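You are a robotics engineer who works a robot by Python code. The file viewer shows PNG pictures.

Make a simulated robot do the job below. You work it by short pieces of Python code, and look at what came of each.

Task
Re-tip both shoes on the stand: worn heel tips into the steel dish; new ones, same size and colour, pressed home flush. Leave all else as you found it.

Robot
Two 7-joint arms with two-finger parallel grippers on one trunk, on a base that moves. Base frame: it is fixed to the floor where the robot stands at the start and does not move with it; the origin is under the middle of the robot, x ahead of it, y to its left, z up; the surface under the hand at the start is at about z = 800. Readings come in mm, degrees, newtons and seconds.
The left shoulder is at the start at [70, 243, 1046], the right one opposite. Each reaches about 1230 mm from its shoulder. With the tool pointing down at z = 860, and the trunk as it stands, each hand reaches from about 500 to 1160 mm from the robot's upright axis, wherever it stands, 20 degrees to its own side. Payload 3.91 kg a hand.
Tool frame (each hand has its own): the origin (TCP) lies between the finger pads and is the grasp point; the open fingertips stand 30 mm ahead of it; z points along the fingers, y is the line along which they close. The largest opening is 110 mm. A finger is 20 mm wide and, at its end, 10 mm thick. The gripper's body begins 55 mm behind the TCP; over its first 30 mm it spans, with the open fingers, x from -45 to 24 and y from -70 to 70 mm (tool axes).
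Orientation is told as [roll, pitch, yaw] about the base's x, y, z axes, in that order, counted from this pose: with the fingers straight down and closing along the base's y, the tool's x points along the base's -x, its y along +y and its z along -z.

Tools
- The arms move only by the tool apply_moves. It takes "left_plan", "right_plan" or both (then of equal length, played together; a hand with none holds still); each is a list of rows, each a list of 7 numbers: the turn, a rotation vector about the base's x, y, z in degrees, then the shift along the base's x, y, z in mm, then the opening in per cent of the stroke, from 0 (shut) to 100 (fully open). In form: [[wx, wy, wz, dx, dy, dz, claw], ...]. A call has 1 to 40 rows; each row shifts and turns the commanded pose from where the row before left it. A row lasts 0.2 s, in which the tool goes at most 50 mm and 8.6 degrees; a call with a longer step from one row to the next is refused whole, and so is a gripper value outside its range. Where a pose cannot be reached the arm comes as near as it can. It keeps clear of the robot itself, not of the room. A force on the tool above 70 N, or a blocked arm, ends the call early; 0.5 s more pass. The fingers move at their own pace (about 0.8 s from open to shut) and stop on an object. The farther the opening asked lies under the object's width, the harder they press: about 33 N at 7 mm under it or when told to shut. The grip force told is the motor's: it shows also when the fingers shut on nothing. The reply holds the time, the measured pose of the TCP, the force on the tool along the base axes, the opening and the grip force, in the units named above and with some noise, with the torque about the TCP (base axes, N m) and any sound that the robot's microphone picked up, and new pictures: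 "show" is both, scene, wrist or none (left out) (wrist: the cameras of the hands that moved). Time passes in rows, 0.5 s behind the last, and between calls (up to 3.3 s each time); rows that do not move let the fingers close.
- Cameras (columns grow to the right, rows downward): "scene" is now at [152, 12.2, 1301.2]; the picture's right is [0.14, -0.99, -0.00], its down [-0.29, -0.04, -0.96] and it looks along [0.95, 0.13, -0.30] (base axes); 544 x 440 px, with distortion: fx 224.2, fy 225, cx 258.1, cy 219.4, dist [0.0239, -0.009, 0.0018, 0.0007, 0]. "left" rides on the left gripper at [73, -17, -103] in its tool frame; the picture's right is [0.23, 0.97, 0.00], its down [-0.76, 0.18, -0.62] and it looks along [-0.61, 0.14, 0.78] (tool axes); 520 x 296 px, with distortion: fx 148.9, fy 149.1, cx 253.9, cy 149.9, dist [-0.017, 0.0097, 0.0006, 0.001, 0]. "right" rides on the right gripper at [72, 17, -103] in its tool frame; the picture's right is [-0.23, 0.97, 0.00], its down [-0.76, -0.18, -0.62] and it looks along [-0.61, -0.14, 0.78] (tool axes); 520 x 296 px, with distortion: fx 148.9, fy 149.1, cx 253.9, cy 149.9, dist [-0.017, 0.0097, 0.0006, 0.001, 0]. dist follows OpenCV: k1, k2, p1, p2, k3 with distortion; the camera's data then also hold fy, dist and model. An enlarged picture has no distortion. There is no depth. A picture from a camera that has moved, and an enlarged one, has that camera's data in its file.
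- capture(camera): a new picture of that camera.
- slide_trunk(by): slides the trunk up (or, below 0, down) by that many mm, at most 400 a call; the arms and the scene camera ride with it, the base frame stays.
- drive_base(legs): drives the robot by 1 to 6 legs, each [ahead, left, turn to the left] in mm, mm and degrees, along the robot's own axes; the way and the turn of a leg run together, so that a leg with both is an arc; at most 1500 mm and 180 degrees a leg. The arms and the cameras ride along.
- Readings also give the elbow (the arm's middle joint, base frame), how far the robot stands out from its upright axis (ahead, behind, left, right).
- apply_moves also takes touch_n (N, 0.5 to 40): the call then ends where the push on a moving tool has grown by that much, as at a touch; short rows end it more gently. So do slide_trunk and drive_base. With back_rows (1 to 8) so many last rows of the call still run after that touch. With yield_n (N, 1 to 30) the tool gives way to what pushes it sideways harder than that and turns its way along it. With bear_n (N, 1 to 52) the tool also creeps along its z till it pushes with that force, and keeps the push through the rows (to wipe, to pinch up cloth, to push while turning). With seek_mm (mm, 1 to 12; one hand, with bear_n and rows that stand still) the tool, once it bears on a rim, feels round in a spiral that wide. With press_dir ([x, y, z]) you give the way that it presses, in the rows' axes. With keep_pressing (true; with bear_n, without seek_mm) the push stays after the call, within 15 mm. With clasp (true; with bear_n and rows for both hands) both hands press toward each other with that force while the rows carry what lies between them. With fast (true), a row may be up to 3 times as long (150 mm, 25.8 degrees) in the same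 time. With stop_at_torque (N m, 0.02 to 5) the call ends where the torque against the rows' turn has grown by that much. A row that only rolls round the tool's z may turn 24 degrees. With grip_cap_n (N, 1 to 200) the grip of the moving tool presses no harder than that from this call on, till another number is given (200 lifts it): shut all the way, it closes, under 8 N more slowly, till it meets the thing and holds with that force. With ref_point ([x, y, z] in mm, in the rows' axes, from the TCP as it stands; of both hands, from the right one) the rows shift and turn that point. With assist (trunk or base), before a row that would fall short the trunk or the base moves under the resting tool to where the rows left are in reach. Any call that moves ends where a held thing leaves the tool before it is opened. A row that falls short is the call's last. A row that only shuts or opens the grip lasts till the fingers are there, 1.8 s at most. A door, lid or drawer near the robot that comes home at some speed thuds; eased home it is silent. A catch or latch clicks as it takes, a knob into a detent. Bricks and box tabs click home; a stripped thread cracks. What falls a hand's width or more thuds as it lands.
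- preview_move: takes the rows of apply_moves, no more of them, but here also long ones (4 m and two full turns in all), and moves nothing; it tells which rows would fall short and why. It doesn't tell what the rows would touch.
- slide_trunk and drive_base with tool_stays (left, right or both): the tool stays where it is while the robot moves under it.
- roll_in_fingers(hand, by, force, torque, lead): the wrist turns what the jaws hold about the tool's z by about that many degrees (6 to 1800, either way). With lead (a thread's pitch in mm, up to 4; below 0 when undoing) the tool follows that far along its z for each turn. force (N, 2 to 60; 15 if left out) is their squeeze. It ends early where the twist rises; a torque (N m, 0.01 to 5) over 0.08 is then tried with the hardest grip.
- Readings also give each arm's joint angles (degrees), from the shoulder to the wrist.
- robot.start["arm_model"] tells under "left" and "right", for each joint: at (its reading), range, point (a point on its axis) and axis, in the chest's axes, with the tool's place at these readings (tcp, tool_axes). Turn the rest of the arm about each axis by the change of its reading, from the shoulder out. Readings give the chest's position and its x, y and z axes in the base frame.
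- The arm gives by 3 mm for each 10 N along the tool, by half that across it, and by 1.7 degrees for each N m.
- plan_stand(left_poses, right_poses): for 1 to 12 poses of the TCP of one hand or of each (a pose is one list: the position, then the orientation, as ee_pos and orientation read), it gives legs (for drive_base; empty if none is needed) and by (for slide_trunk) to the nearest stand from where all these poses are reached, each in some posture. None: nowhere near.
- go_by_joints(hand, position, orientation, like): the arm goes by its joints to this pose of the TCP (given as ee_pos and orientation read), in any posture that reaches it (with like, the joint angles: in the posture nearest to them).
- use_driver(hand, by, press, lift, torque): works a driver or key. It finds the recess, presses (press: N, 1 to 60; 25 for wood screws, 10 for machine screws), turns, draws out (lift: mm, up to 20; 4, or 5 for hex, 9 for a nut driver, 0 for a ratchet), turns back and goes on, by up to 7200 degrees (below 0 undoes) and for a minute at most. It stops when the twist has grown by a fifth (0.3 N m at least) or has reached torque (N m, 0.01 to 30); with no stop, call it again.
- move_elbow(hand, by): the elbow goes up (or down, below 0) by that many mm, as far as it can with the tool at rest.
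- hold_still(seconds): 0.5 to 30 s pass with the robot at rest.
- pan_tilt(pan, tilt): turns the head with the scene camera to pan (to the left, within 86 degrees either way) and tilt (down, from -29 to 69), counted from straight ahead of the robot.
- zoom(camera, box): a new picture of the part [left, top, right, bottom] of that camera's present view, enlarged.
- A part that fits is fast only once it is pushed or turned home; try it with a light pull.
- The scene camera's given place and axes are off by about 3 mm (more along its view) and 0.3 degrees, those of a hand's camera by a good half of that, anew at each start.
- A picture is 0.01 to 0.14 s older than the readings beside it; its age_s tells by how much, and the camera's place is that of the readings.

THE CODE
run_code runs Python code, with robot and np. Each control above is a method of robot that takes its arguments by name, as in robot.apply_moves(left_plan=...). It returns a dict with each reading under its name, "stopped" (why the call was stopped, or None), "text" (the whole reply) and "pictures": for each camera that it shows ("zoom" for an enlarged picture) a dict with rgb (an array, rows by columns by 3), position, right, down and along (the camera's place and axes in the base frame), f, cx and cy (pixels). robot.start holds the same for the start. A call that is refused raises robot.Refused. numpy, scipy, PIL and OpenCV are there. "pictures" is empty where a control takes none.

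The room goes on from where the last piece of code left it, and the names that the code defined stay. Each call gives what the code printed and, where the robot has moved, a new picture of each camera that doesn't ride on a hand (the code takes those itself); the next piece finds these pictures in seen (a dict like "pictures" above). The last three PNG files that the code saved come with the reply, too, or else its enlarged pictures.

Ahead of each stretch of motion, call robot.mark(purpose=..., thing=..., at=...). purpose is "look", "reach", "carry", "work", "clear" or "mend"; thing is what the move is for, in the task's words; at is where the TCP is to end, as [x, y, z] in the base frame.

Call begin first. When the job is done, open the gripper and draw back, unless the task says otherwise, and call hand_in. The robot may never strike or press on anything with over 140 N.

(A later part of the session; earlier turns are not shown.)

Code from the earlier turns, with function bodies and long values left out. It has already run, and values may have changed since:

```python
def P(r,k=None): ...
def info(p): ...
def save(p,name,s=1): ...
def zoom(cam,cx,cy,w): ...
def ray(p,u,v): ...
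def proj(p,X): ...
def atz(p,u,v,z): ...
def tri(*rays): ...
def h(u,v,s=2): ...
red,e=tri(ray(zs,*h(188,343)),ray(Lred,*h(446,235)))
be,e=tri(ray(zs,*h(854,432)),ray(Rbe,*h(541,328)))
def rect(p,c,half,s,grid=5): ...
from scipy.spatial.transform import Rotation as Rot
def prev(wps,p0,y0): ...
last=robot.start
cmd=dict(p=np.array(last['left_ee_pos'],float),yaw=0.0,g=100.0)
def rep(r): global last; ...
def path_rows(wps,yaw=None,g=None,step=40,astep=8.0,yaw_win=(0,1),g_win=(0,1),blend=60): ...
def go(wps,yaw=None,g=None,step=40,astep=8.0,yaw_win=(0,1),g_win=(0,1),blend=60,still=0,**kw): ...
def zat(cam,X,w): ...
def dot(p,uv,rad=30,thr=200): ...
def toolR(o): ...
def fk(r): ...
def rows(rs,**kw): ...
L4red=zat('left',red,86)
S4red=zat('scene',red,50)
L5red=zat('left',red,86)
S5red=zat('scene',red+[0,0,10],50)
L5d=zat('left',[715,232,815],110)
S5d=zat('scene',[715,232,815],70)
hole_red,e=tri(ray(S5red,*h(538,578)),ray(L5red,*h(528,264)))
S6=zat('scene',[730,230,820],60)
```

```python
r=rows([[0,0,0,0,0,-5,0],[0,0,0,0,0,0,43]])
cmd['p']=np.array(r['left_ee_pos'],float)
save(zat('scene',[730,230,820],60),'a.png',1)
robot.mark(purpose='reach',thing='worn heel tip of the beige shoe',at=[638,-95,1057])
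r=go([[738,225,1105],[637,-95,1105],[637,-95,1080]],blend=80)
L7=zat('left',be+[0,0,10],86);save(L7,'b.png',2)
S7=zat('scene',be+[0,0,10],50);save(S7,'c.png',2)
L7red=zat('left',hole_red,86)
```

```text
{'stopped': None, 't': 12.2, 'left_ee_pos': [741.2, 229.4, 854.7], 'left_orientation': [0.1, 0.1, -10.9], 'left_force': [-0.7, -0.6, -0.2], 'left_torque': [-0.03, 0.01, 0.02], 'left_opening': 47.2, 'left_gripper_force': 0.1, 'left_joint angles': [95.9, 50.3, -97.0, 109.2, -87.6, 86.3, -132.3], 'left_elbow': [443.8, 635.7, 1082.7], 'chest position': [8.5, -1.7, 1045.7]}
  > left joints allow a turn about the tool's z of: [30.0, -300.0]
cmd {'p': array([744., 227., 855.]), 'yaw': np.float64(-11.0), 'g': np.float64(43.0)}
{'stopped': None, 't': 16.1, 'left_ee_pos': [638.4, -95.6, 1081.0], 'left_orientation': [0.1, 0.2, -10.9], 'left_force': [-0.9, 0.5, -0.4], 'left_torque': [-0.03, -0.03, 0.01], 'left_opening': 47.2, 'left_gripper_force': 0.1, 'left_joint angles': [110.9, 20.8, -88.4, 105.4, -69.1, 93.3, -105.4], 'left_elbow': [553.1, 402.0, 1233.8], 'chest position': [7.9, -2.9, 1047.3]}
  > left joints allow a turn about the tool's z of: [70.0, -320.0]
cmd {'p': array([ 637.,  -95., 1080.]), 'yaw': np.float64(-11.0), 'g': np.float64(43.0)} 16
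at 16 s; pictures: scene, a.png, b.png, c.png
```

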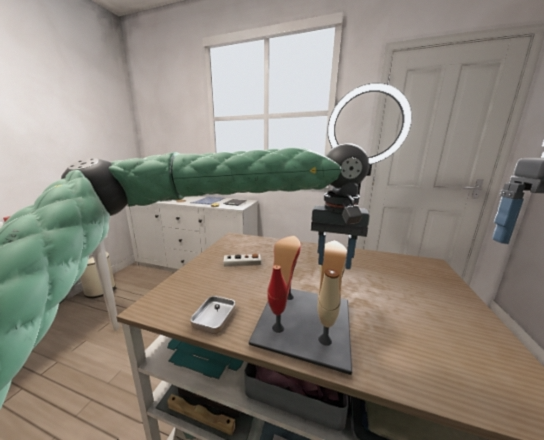

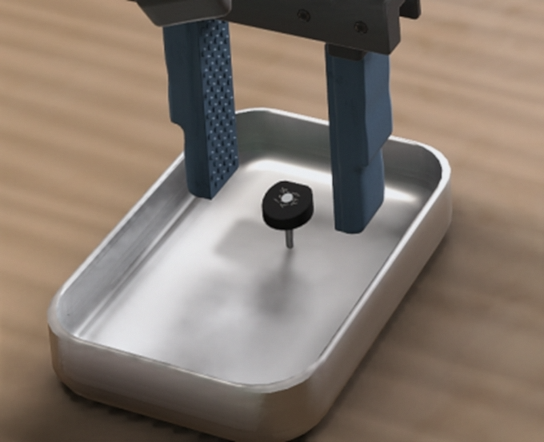

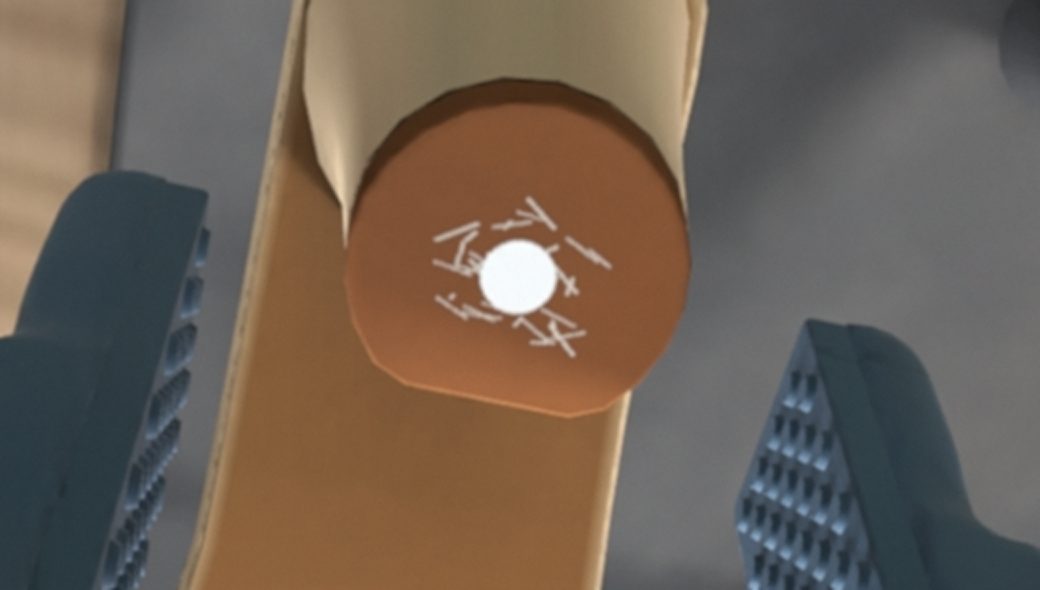

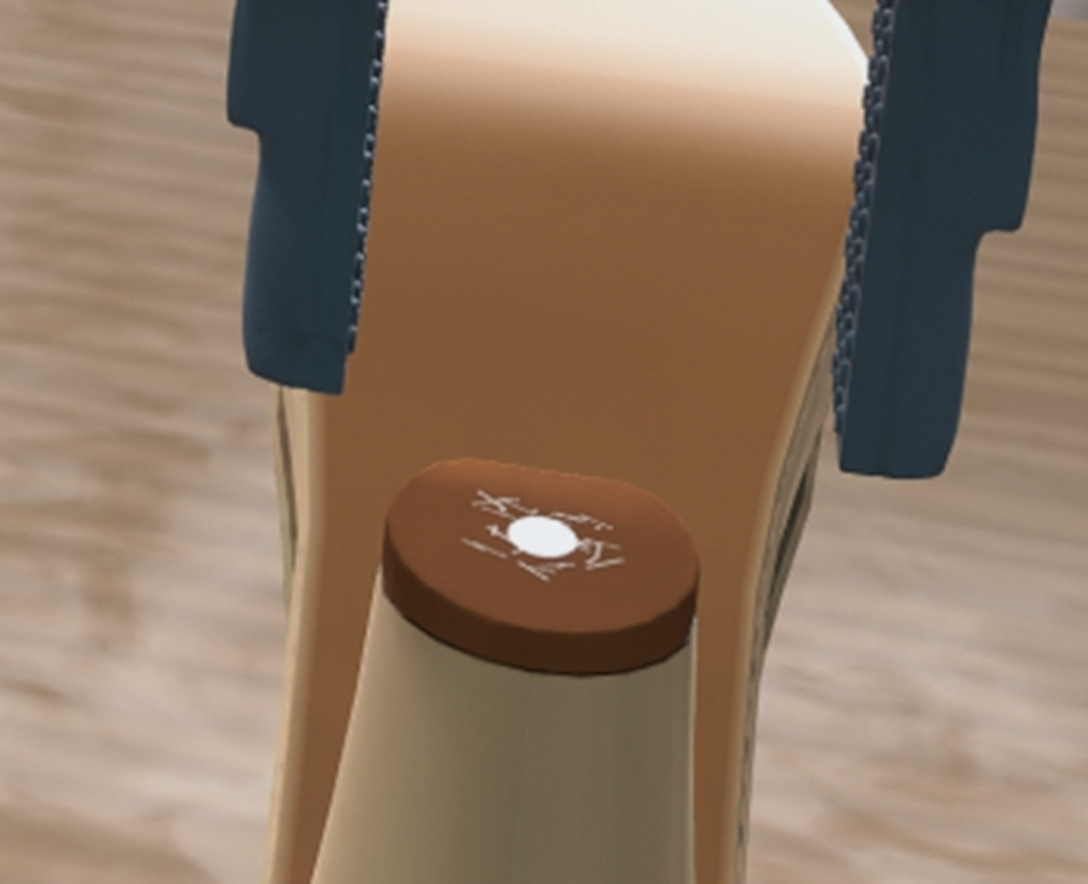

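```python
fa=tri(ray(S7,*h(342,394)),ray(L7,*h(807,319)));fb=tri(ray(S7,*h(839,469)),ray(L7,*h(208,191)))
m=(fa[0]+fb[0])/2;ax=np.array([np.cos(np.radians(-11)),np.sin(np.radians(-11)),0])
print(fa,fb,m,'centre',m+10.5*ax)
d=tri(*[ray(p,*dot(p,proj(p,be),thr=150)) for p in (S7,L7)]);print(d)
rb=tri(ray(S7,*h(535,671)),ray(L7,*h(548,81)));print('rear bottom',rb)
print(toolR(last['left_orientation']).T@(L7['position']-np.array(last['left_ee_pos'])))
save(np.hstack([rect(L7,d[0],25,10),rect(L5red,hole_red,25,10)]),'a.png')
```

```text
(array([ 633.74,  -70.9 , 1047.72]), [1.07, 1.07]) (array([ 625.05, -119.93, 1046.83]), [0.5, 0.5]) [ 629.4   -95.41 1047.28] centre [ 639.7   -97.42 1047.28]
(array([ 640.69,  -94.43, 1028.25]), [0.8, 0.8])
rear bottom (array([ 624.62,  -91.98, 1021.27]), [0.49, 0.49])
[  72.73  -16.92 -101.48]
at 16 s; pictures: a.png
```

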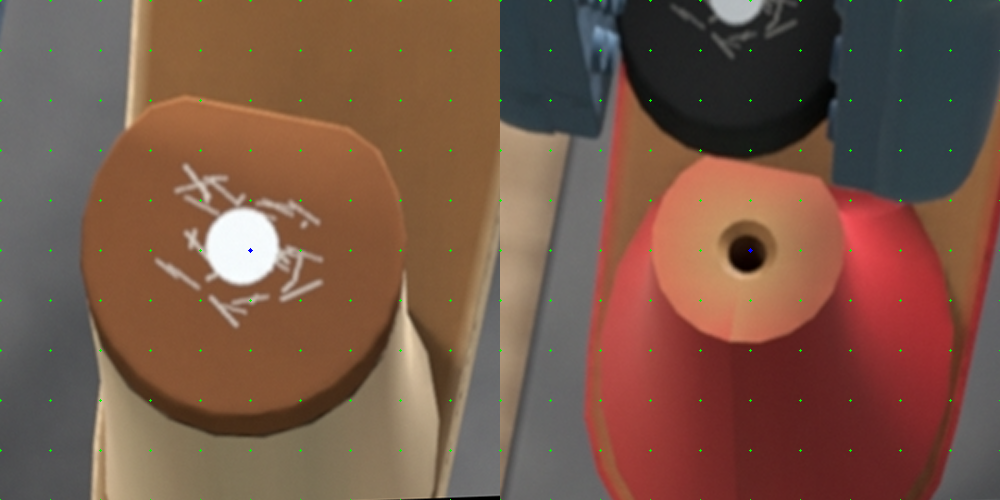

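```python
be=d[0]
r=go([cmd['p']+[0.8,2.8,-24.8]],step=12)
L8=zat('left',be,86);save(L8,'b.png',2)
S8=zat('scene',be,50);save(S8,'c.png',2)
print(L8['position']-L7['position'])
```

```text
{'stopped': None, 't': 17.2, 'left_ee_pos': [638.3, -93.8, 1054.9], 'left_orientation': [0.1, 0.2, -10.9], 'left_force': [0.5, -0.7, 0.4], 'left_torque': [-0.02, -0.01, -0.02], 'left_opening': 47.2, 'left_gripper_force': 0.1, 'left_joint angles': [109.3, 21.3, -89.2, 106.6, -70.8, 92.2, -105.0], 'left_elbow': [557.3, 401.7, 1215.6], 'chest position': [7.7, -3.3, 1047.2]}
  > left joints allow a turn about the tool's z of: [70.0, -320.0]
cmd {'p': array([ 637.8,  -92.2, 1055.2]), 'yaw': np.float64(-11.0), 'g': np.float64(43.0)} 4
[  0.6   1.7 -24.8]
at 17 s; pictures: scene, b.png, c.png
```

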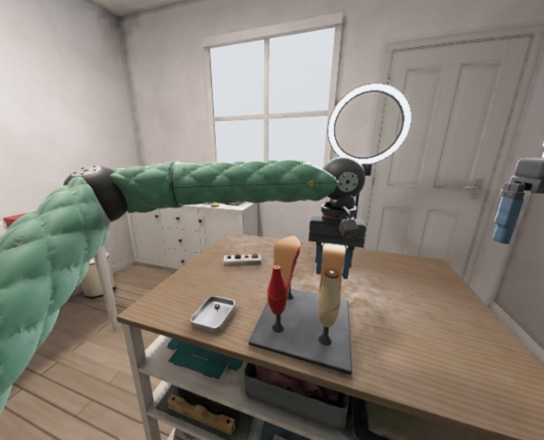

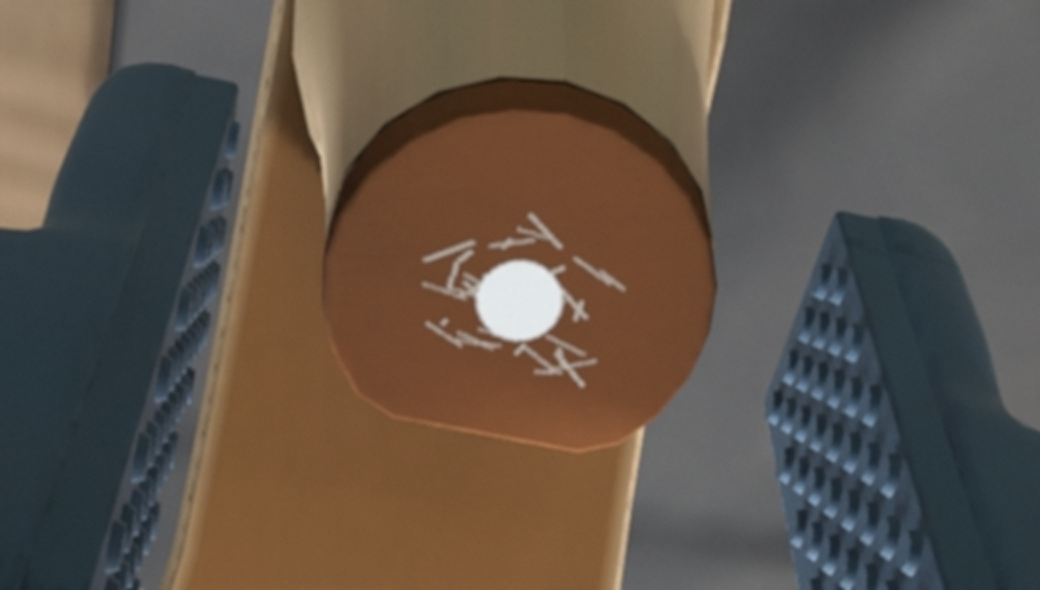

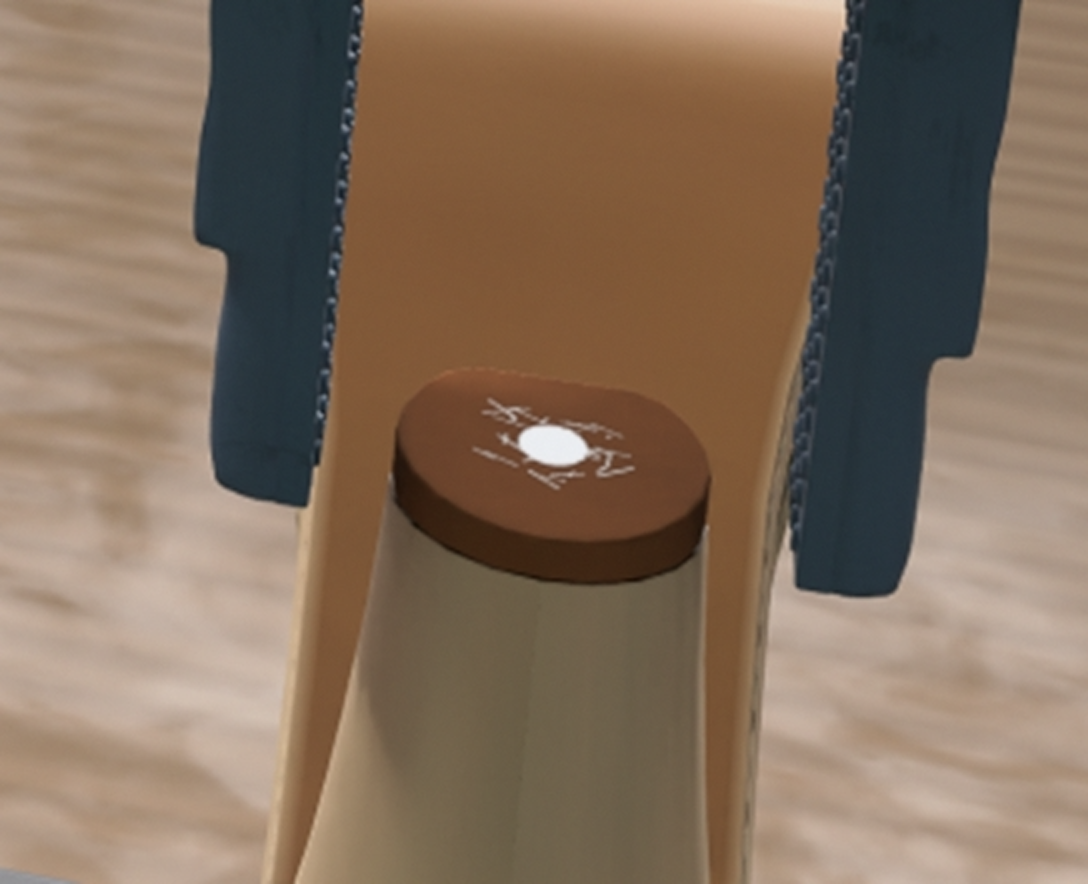

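```python
fa=tri(ray(S8,*h(306,506)),ray(L8,*h(837,211)));fb=tri(ray(S8,*h(796,586)),ray(L8,*h(237,83)))
m=(fa[0]+fb[0])/2+10.5*ax
d=tri(*[ray(p,*dot(p,proj(p,be),thr=150)) for p in (S8,L8)])[0];print(m,d,d-m)
assert 5<(d-m)[2]<6.6 and np.linalg.norm((d-m)[:2])<2
r=rows([[0,0,0,0,(d-m)[1],0,35],[0,0,0,0,0,0,0],[0,0,0,0,0,0,0]])
grip_be=dict(r=last,cmd=cmd['p'].copy())
robot.mark(purpose='work',thing='pull the worn heel tip out of the beige shoe',at=[639,-93,1093])
r=rows([[0,0,0,0.1,0,1.5,0]]*6)
L9=zat('left',be,86);save(L9,'b.png',2)
S9=zat('scene',be,50);save(S9,'c.png',2)
```

```text
[ 640.37  -95.2  1022.16] [ 641.03  -94.91 1027.94] [0.66 0.29 5.78]
{'stopped': None, 't': 18.3, 'left_ee_pos': [638.3, -93.3, 1055.2], 'left_orientation': [0.1, 0.2, -10.9], 'left_force': [0.5, -1.2, 0.1], 'left_mean force': [0.21, 0.15, 0.58], 'left_torque': [0.01, 0.0, 0.02], 'left_opening': 30.5, 'left_gripper_force': 33.4, 'left_joint angles': [109.3, 21.3, -89.2, 106.5, -70.8, 92.3, -105.1], 'left_elbow': [557.3, 401.7, 1215.6], 'chest position': [7.6, -3.3, 1047.3]}
  > left joints allow a turn about the tool's z of: [70.0, -320.0]
cmd {'p': array([ 637.8 ,  -91.91, 1055.2 ]), 'yaw': np.float64(-11.0), 'g': np.float64(0.0)}
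{'stopped': None, 't': 19.8, 'left_ee_pos': [638.0, -92.7, 1063.9], 'left_orientation': [0.2, 0.1, -10.9], 'left_force': [0.2, 1.1, -2.2], 'left_torque': [0.07, -0.02, 0.03], 'left_opening': 30.5, 'left_gripper_force': 32.6, 'left_joint angles': [109.7, 21.2, -88.8, 106.3, -70.4, 92.8, -105.2], 'left_elbow': [557.4, 404.8, 1223.9], 'chest position': [7.8, -3.3, 1047.4]}
  > left joints allow a turn about the tool's z of: [70.0, -320.0]
cmd {'p': array([ 638.4 ,  -91.91, 1064.2 ]), 'yaw': np.float64(-11.0), 'g': np.float64(0.0)}
at 20 s; pictures: scene, b.png, c.png
```

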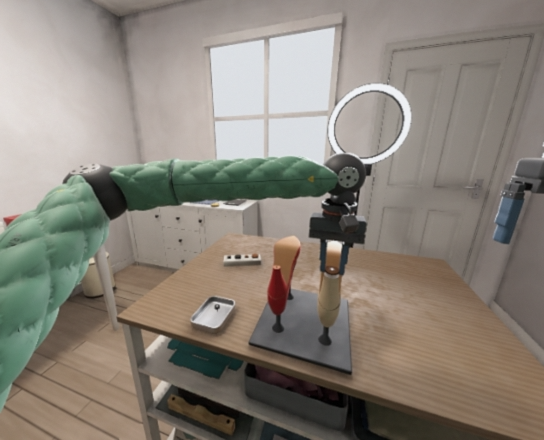

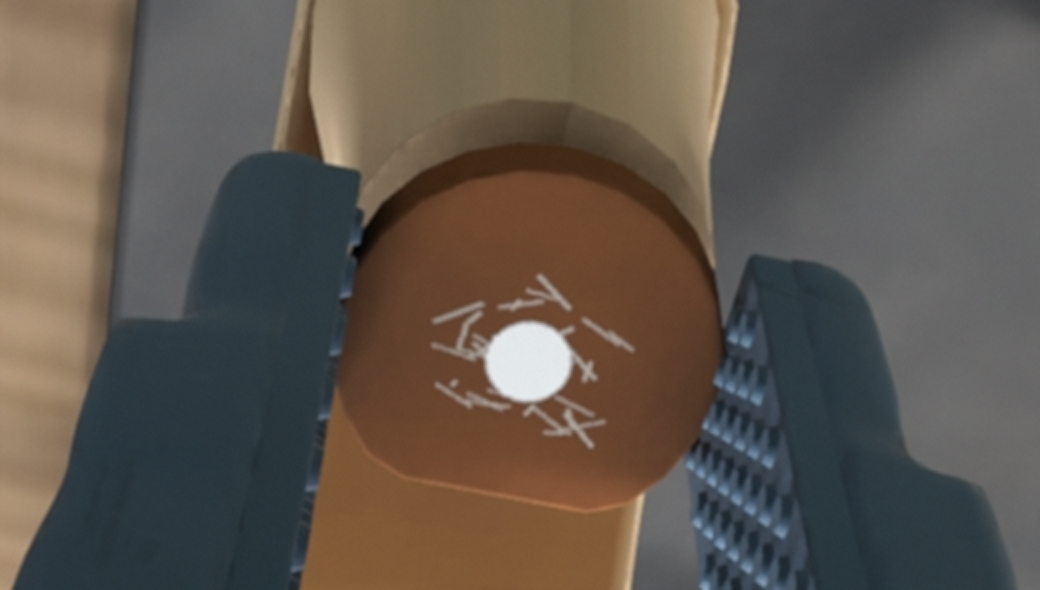

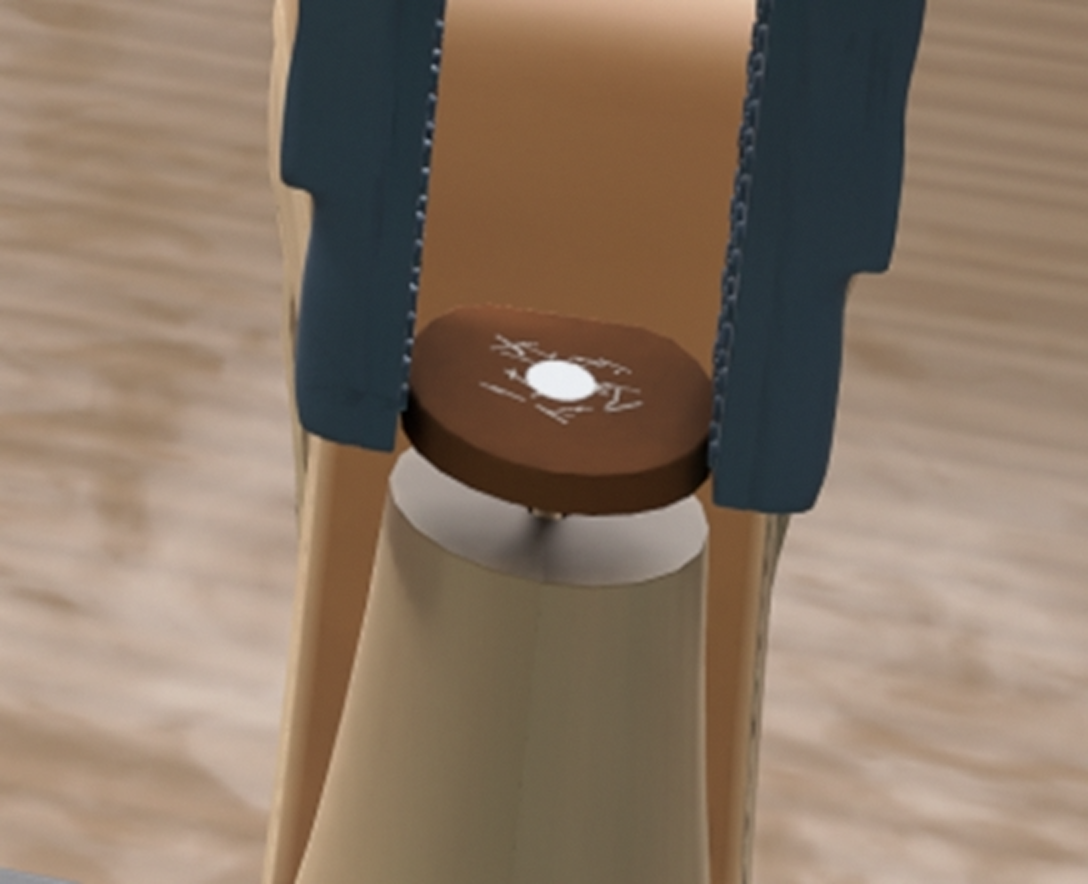

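```python
r=rows([[0,0,0,0.2,0.1,2,0],[0,0,0,0.2,0,3,0],[0,0,0,0.2,0,3,0],[0,0,0,0,0,4,0],[0,0,0,0,0,8,0],[0,0,0,0,0,12,0],[0,0,0,0,0,10,0]])
L10=zat('left',be,86);save(L10,'b.png',2)
S10=zat('scene',be+[0,0,15],50);save(S10,'c.png',2)
```

```text
{'stopped': None, 't': 21.5, 'left_ee_pos': [638.9, -94.3, 1106.0], 'left_orientation': [0.2, 0.2, -10.9], 'left_force': [-0.4, -0.7, 0.3], 'left_torque': [-0.03, -0.02, -0.01], 'left_opening': 30.5, 'left_gripper_force': 32.8, 'left_joint angles': [112.3, 20.9, -87.3, 103.9, -67.4, 95.0, -106.4], 'left_elbow': [550.5, 400.5, 1239.6], 'chest position': [9.0, -2.6, 1045.4]}
  > left joints allow a turn about the tool's z of: [70.0, -320.0]
  > heard: pop
cmd {'p': array([ 639.  ,  -91.81, 1106.2 ]), 'yaw': np.float64(-11.0), 'g': np.float64(0.0)}
at 21 s; pictures: scene, b.png, c.png
```

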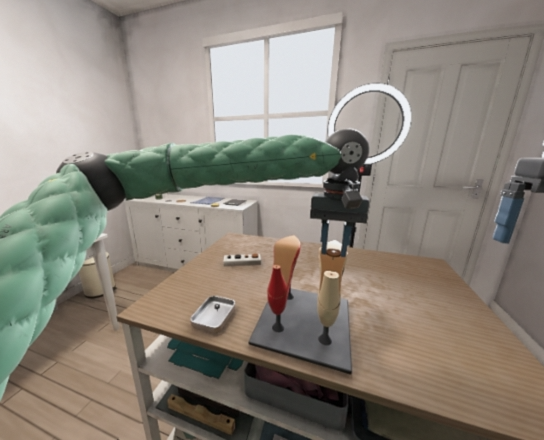

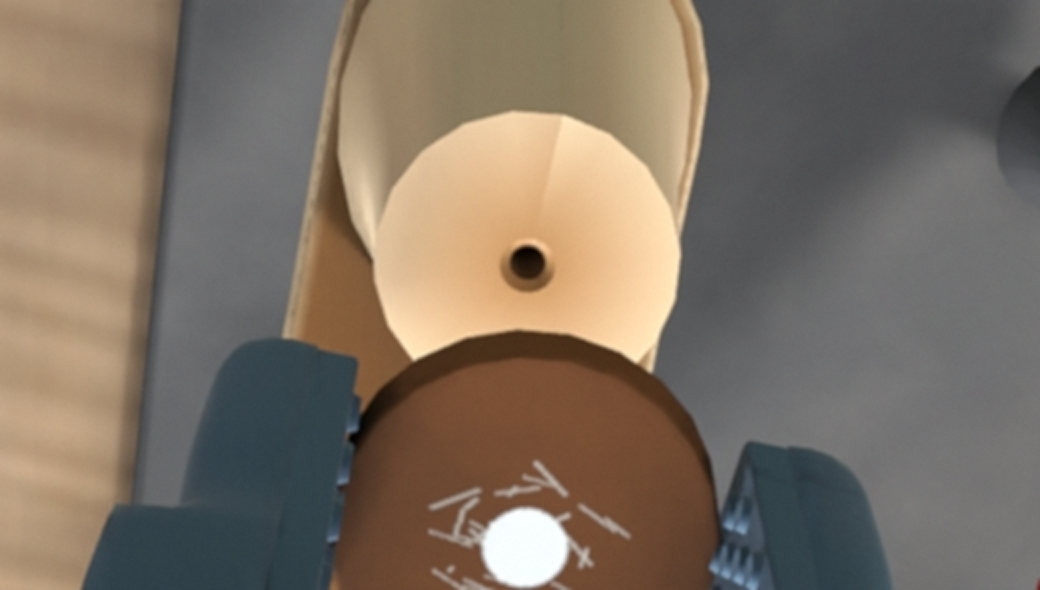

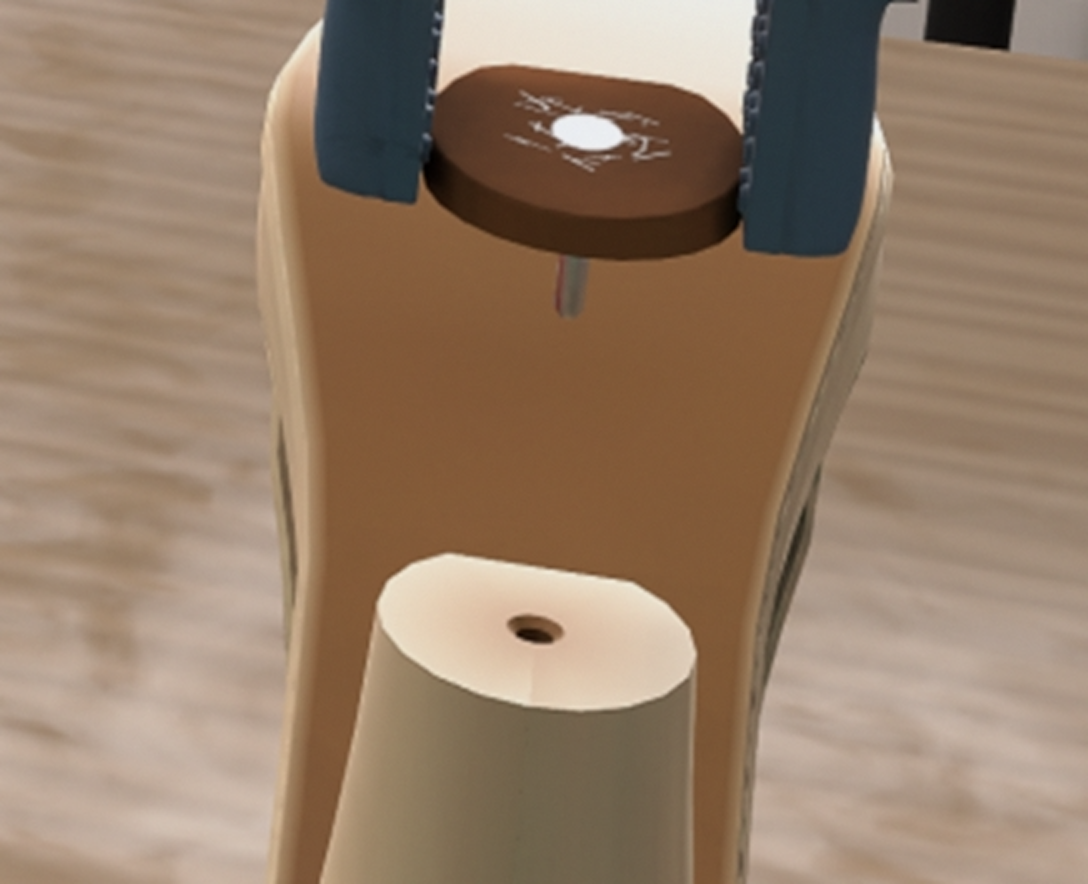

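```python
hole_be,e=tri(ray(S10,*h(536,629)),ray(L10,*h(527,265)));print(hole_be,e, 'yaw of stand',np.degrees(np.arctan2(*(hole_red-hole_be)[[1,0]]))-90)
cmd['p']=np.array(last['left_ee_pos'],float)
robot.mark(purpose='carry',thing='worn heel tip of the beige shoe into the steel dish',at=[695,237,856])
r=go([[695,237,1108],[695,237,856]],blend=90)
save(zat('left',[715,232,815],150),'b.png',2)
save(zat('scene',[720,230,820],60),'c.png',2)
S11rack=zat('scene',[1088,219,825],50)
```

```text
[ 639.56  -94.49 1021.68] [0.68, 0.68] yaw of stand -8.457650507504667
{'stopped': None, 't': 25.1, 'left_ee_pos': [694.8, 240.0, 856.9], 'left_orientation': [0.1, 0.2, -10.9], 'left_force': [-0.1, -1.0, -0.9], 'left_torque': [0.01, 0.01, 0.0], 'left_opening': 30.5, 'left_gripper_force': 32.6, 'left_joint angles': [96.0, 54.0, -96.9, 115.7, -88.0, 86.7, -129.5], 'left_elbow': [415.6, 658.7, 1079.5], 'chest position': [6.7, -0.6, 1047.2]}
  > left joints allow a turn about the tool's z of: [40.0, -300.0]
cmd {'p': array([695., 237., 856.]), 'yaw': np.float64(-11.0), 'g': np.float64(0.0)} 16
at 25 s; pictures: scene, b.png, c.png
```

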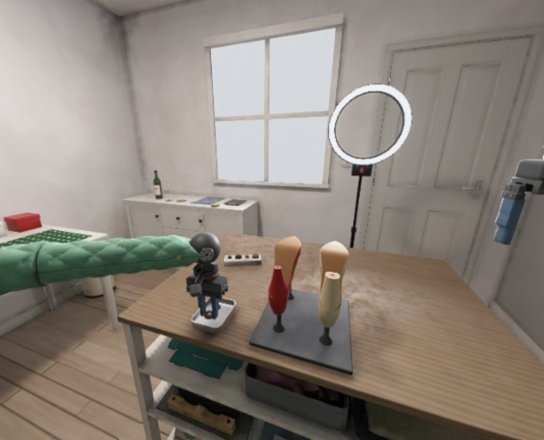

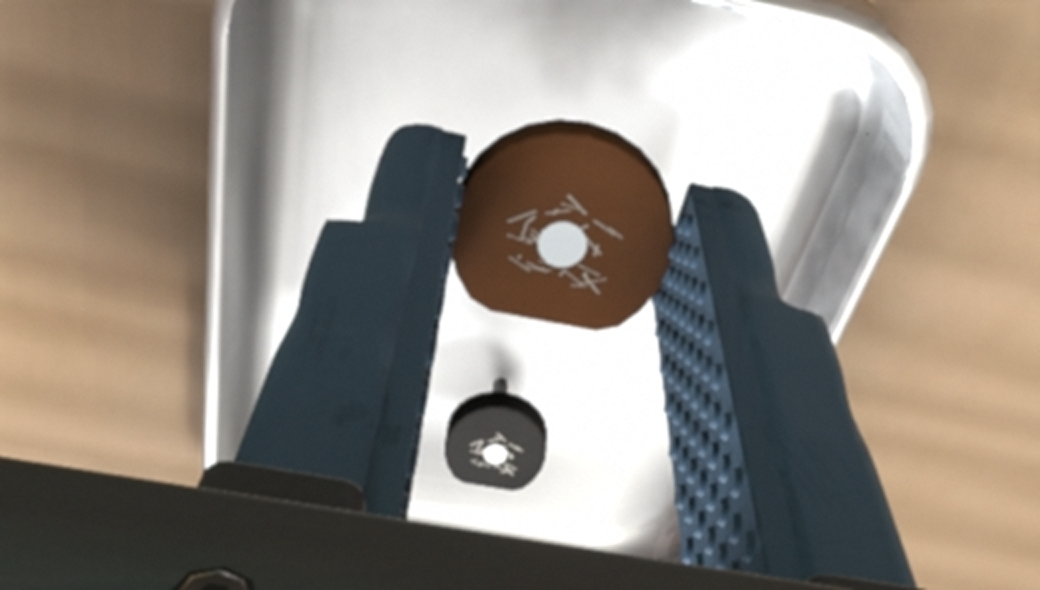

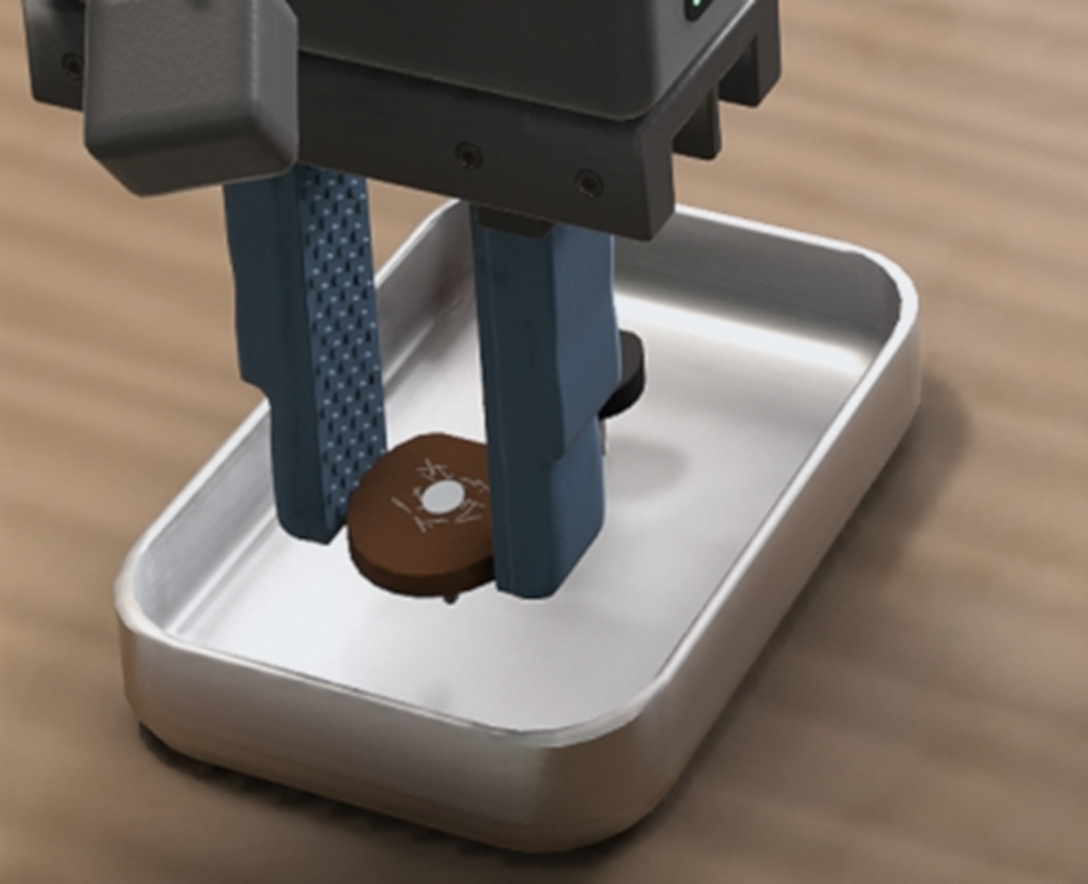

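```python
L11=zat('left',[738,229,815],86);save(L11,'b.png',2)
S11=zat('scene',[738,229,815],45);save(S11,'c.png',2)
u=dot(L11,proj(L11,[742,229,824]),thr=200);print(u)
for z in (818,821,824,827): print(atz(L11,*u,z))
L11w=zat('left',[715,232,815],220)
save(np.hstack([rect(L11w,[715,232,822],100,3,10),rect(S5d,[715,232,822],100,3,10)]),'a.png')
```

```text
[253.43 191.99]
[747.57 227.66 818.  ]
[744.86 227.83 821.  ]
[742.14 228.01 824.  ]
[739.43 228.19 827.  ]
at 25 s; pictures: b.png, c.png, a.png
```

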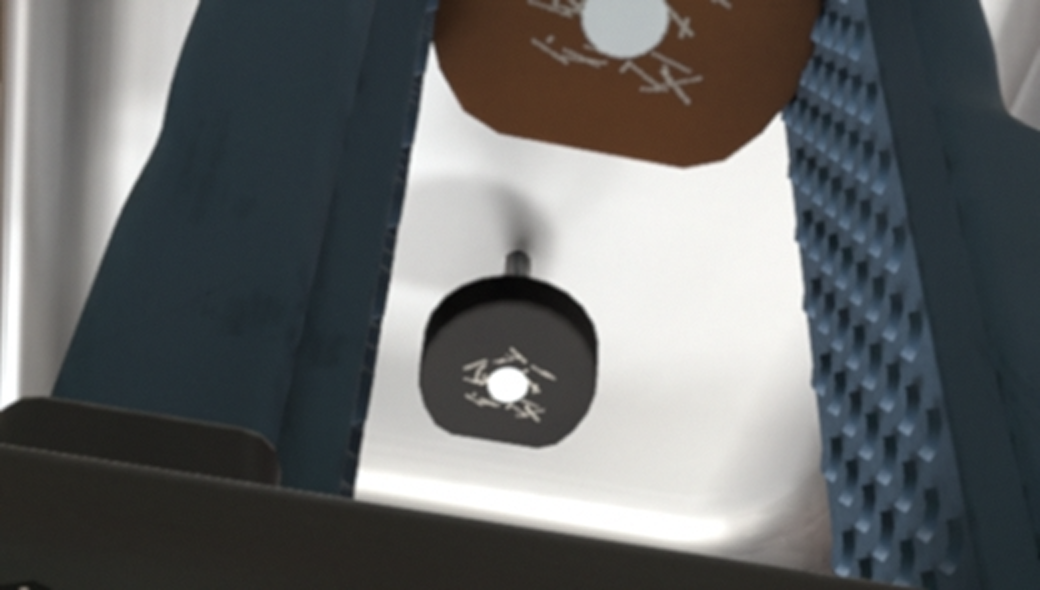

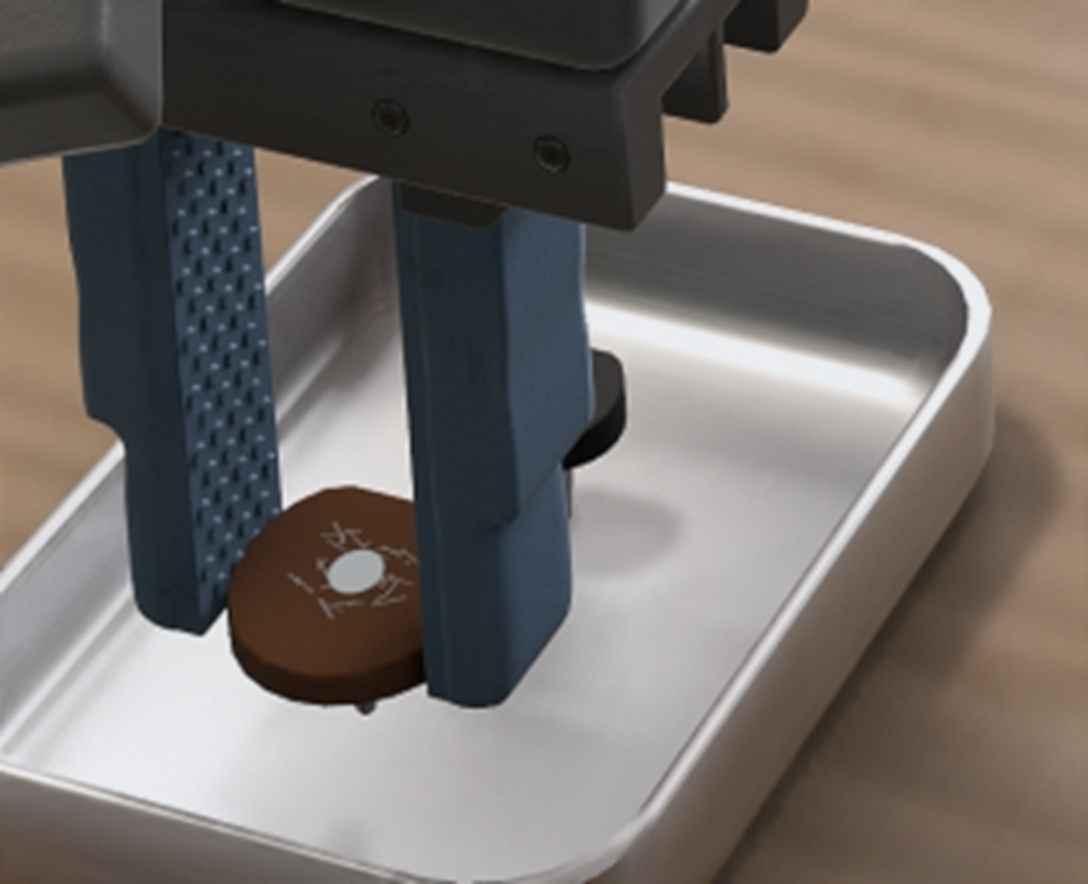

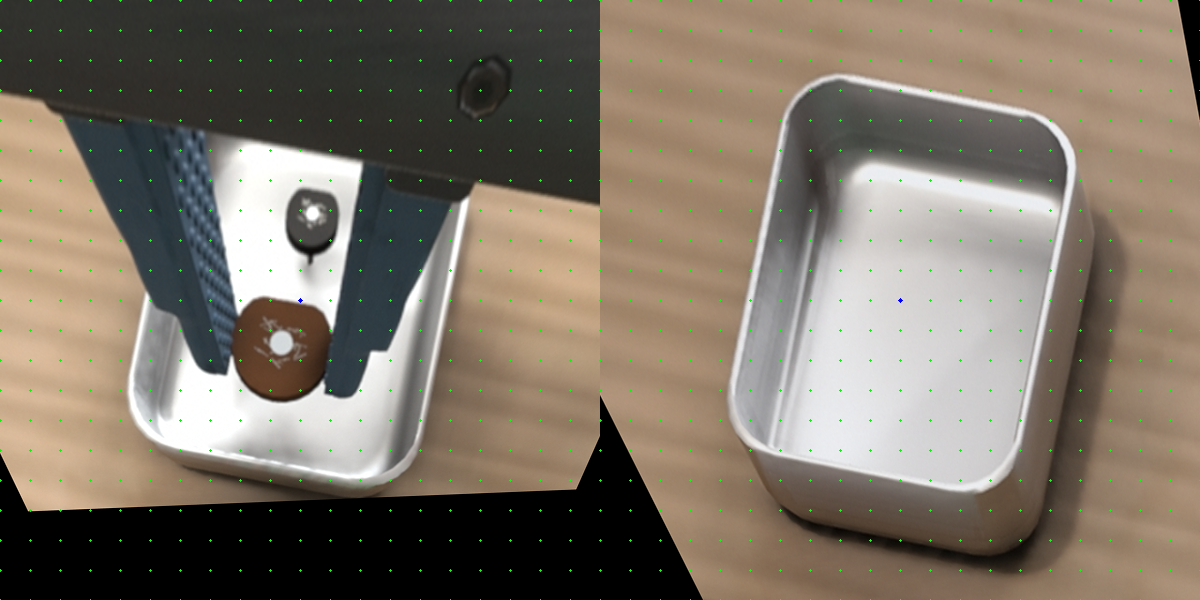

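```python
lat=np.array([-ax[1],ax[0],0])
robot.mark(purpose='carry',thing='worn heel tip of the beige shoe into the steel dish',at=[728,232,852])
st=ax*26/3+[0,-0.4,-3.5/3]
r=robot.apply_moves(left_plan=[[*map(float,lat*14/3),*map(float,st),0]]*3+[[0,0,0,0,0,0,40]],ref_point=[0,0,-34]);rep(r)
save(zat('left',[735,230,815],150),'b.png',2)
save(zat('scene',[720,230,820],60),'c.png',2)
```

```text
{'stopped': None, 't': 26.3, 'left_ee_pos': [727.9, 231.4, 853.1], 'left_orientation': [-0.1, 14.2, -11.0], 'left_force': [-0.2, 0.6, 0.7], 'left_torque': [-0.02, 0.01, -0.03], 'left_opening': 44.4, 'left_gripper_force': 0.0, 'left_joint angles': [95.1, 47.8, -97.2, 104.6, -77.7, 95.4, -134.3], 'left_elbow': [459.3, 617.2, 1077.8], 'chest position': [7.0, -0.9, 1047.2]}
  > left joints allow a turn about the tool's z of: [30.0, -310.0]
at 27 s; pictures: scene, b.png, c.png
```

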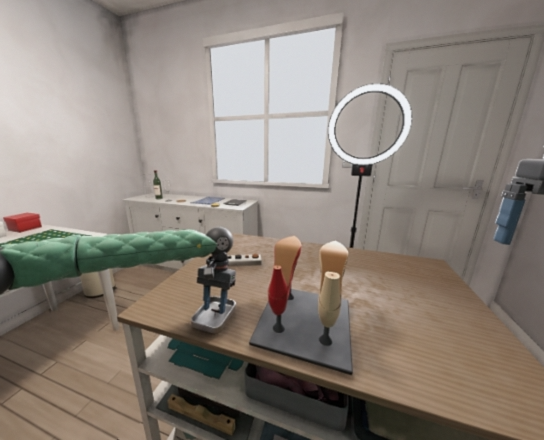

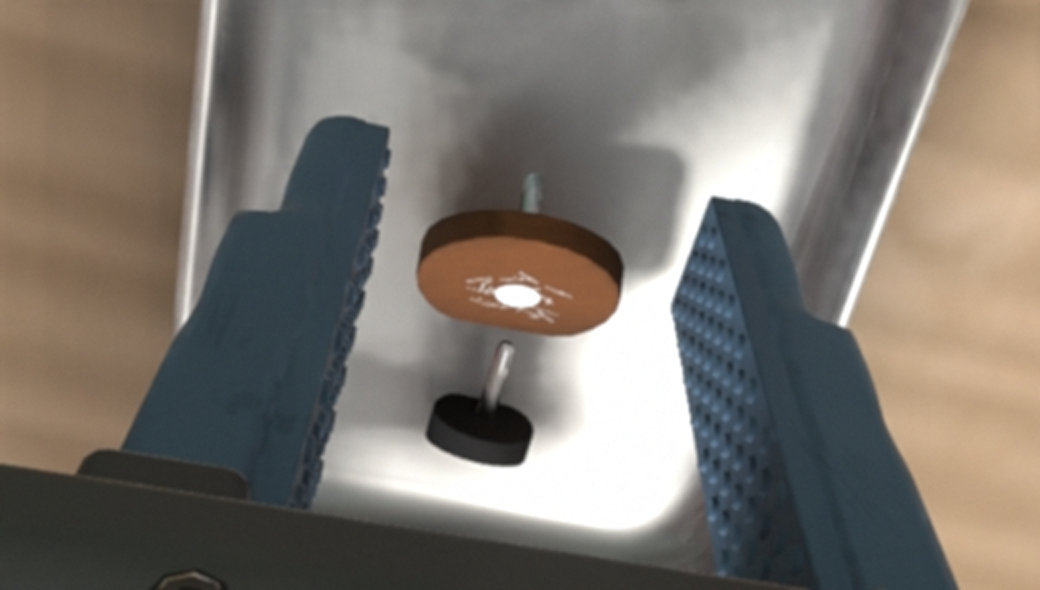

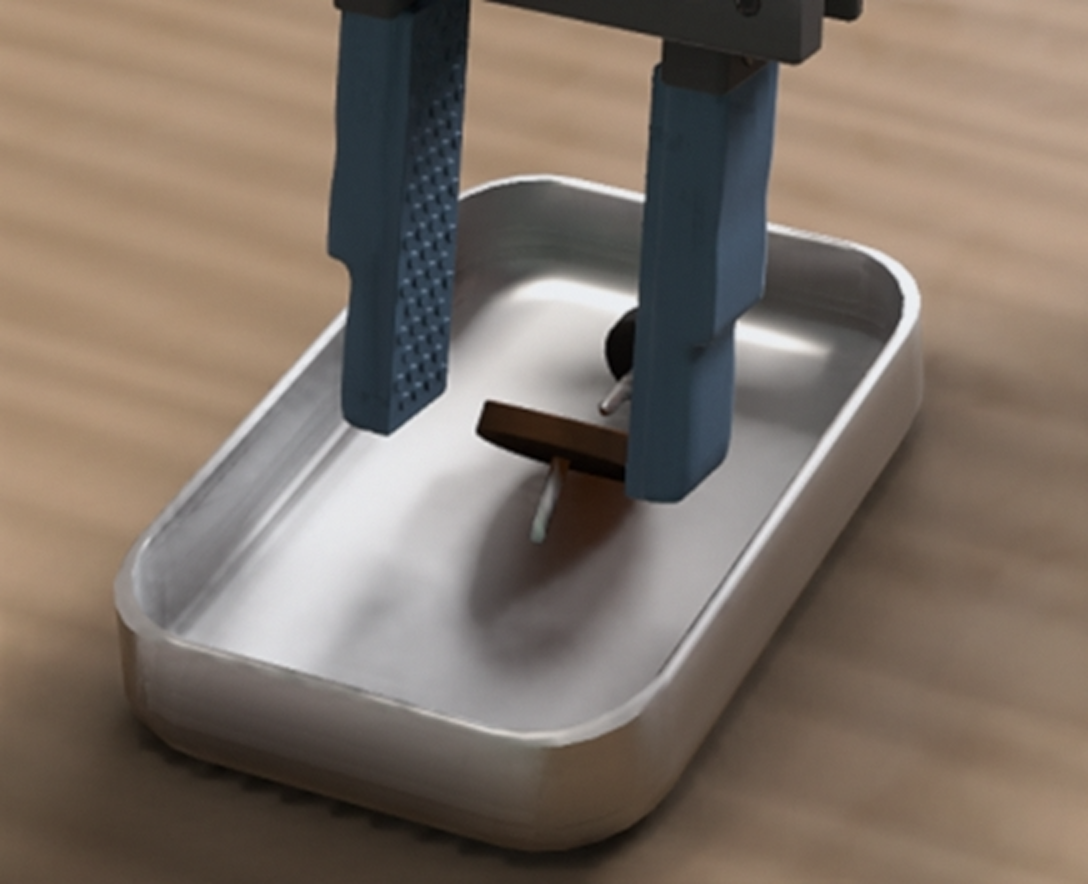

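```python
cmd.update(p=np.array(last['left_ee_pos'],float),yaw=-11.0,g=40.0)
rs,new=path_rows([[735,232,910],[1074,277.5,910],[1074,277.5,884]],yaw=102.6,g=29,yaw_win=(0.06,0.96),g_win=(0.2,0.8),blend=40,astep=7.8)
n=len(rs);Y=-11+np.r_[0,np.cumsum([x[2] for x in rs])];T=14.2*np.clip(1-np.arange(n+1)/(n-4),0,1)
Rs=[Rot.from_euler('xyz',[0,t,y],degrees=True) for t,y in zip(T,Y)]
for i in range(n): rs[i][:3]=map(float,(Rs[i+1]*Rs[i].inv()).as_rotvec(degrees=True))
print(n,robot.preview_move(left_plan=rs)['text'])
robot.mark(purpose='reach',thing='new small black heel tip',at=[1074,277,855])
r=robot.apply_moves(left_plan=rs);cmd.update(new);rep(r)
sb=np.array([1074,277.5,828.])
L12=zat('left',sb+[0,0,10],86);save(L12,'b.png',2)
S12=zat('scene',sb+[0,0,10],45);save(S12,'c.png',2)
L12f=P(robot.capture(camera='left'));save(L12f,'a.png',2)
```

```text
18 every row is in reach
{'stopped': None, 't': 30.6, 'left_ee_pos': [1076.0, 277.8, 884.7], 'left_orientation': [0.0, -0.2, 102.8], 'left_force': [-0.1, -0.7, 0.2], 'left_torque': [0.01, -0.01, 0.01], 'left_opening': 31.7, 'left_gripper_force': 0.0, 'left_joint angles': [95.8, 21.9, -100.6, 42.1, -80.4, 88.0, -57.8], 'left_elbow': [582.3, 411.0, 1093.1], 'chest position': [9.9, 0.3, 1044.4]}
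  > left joints allow a turn about the tool's z of: [110.0, -230.0]
at 31 s; pictures: scene, b.png, c.png, a.png
```

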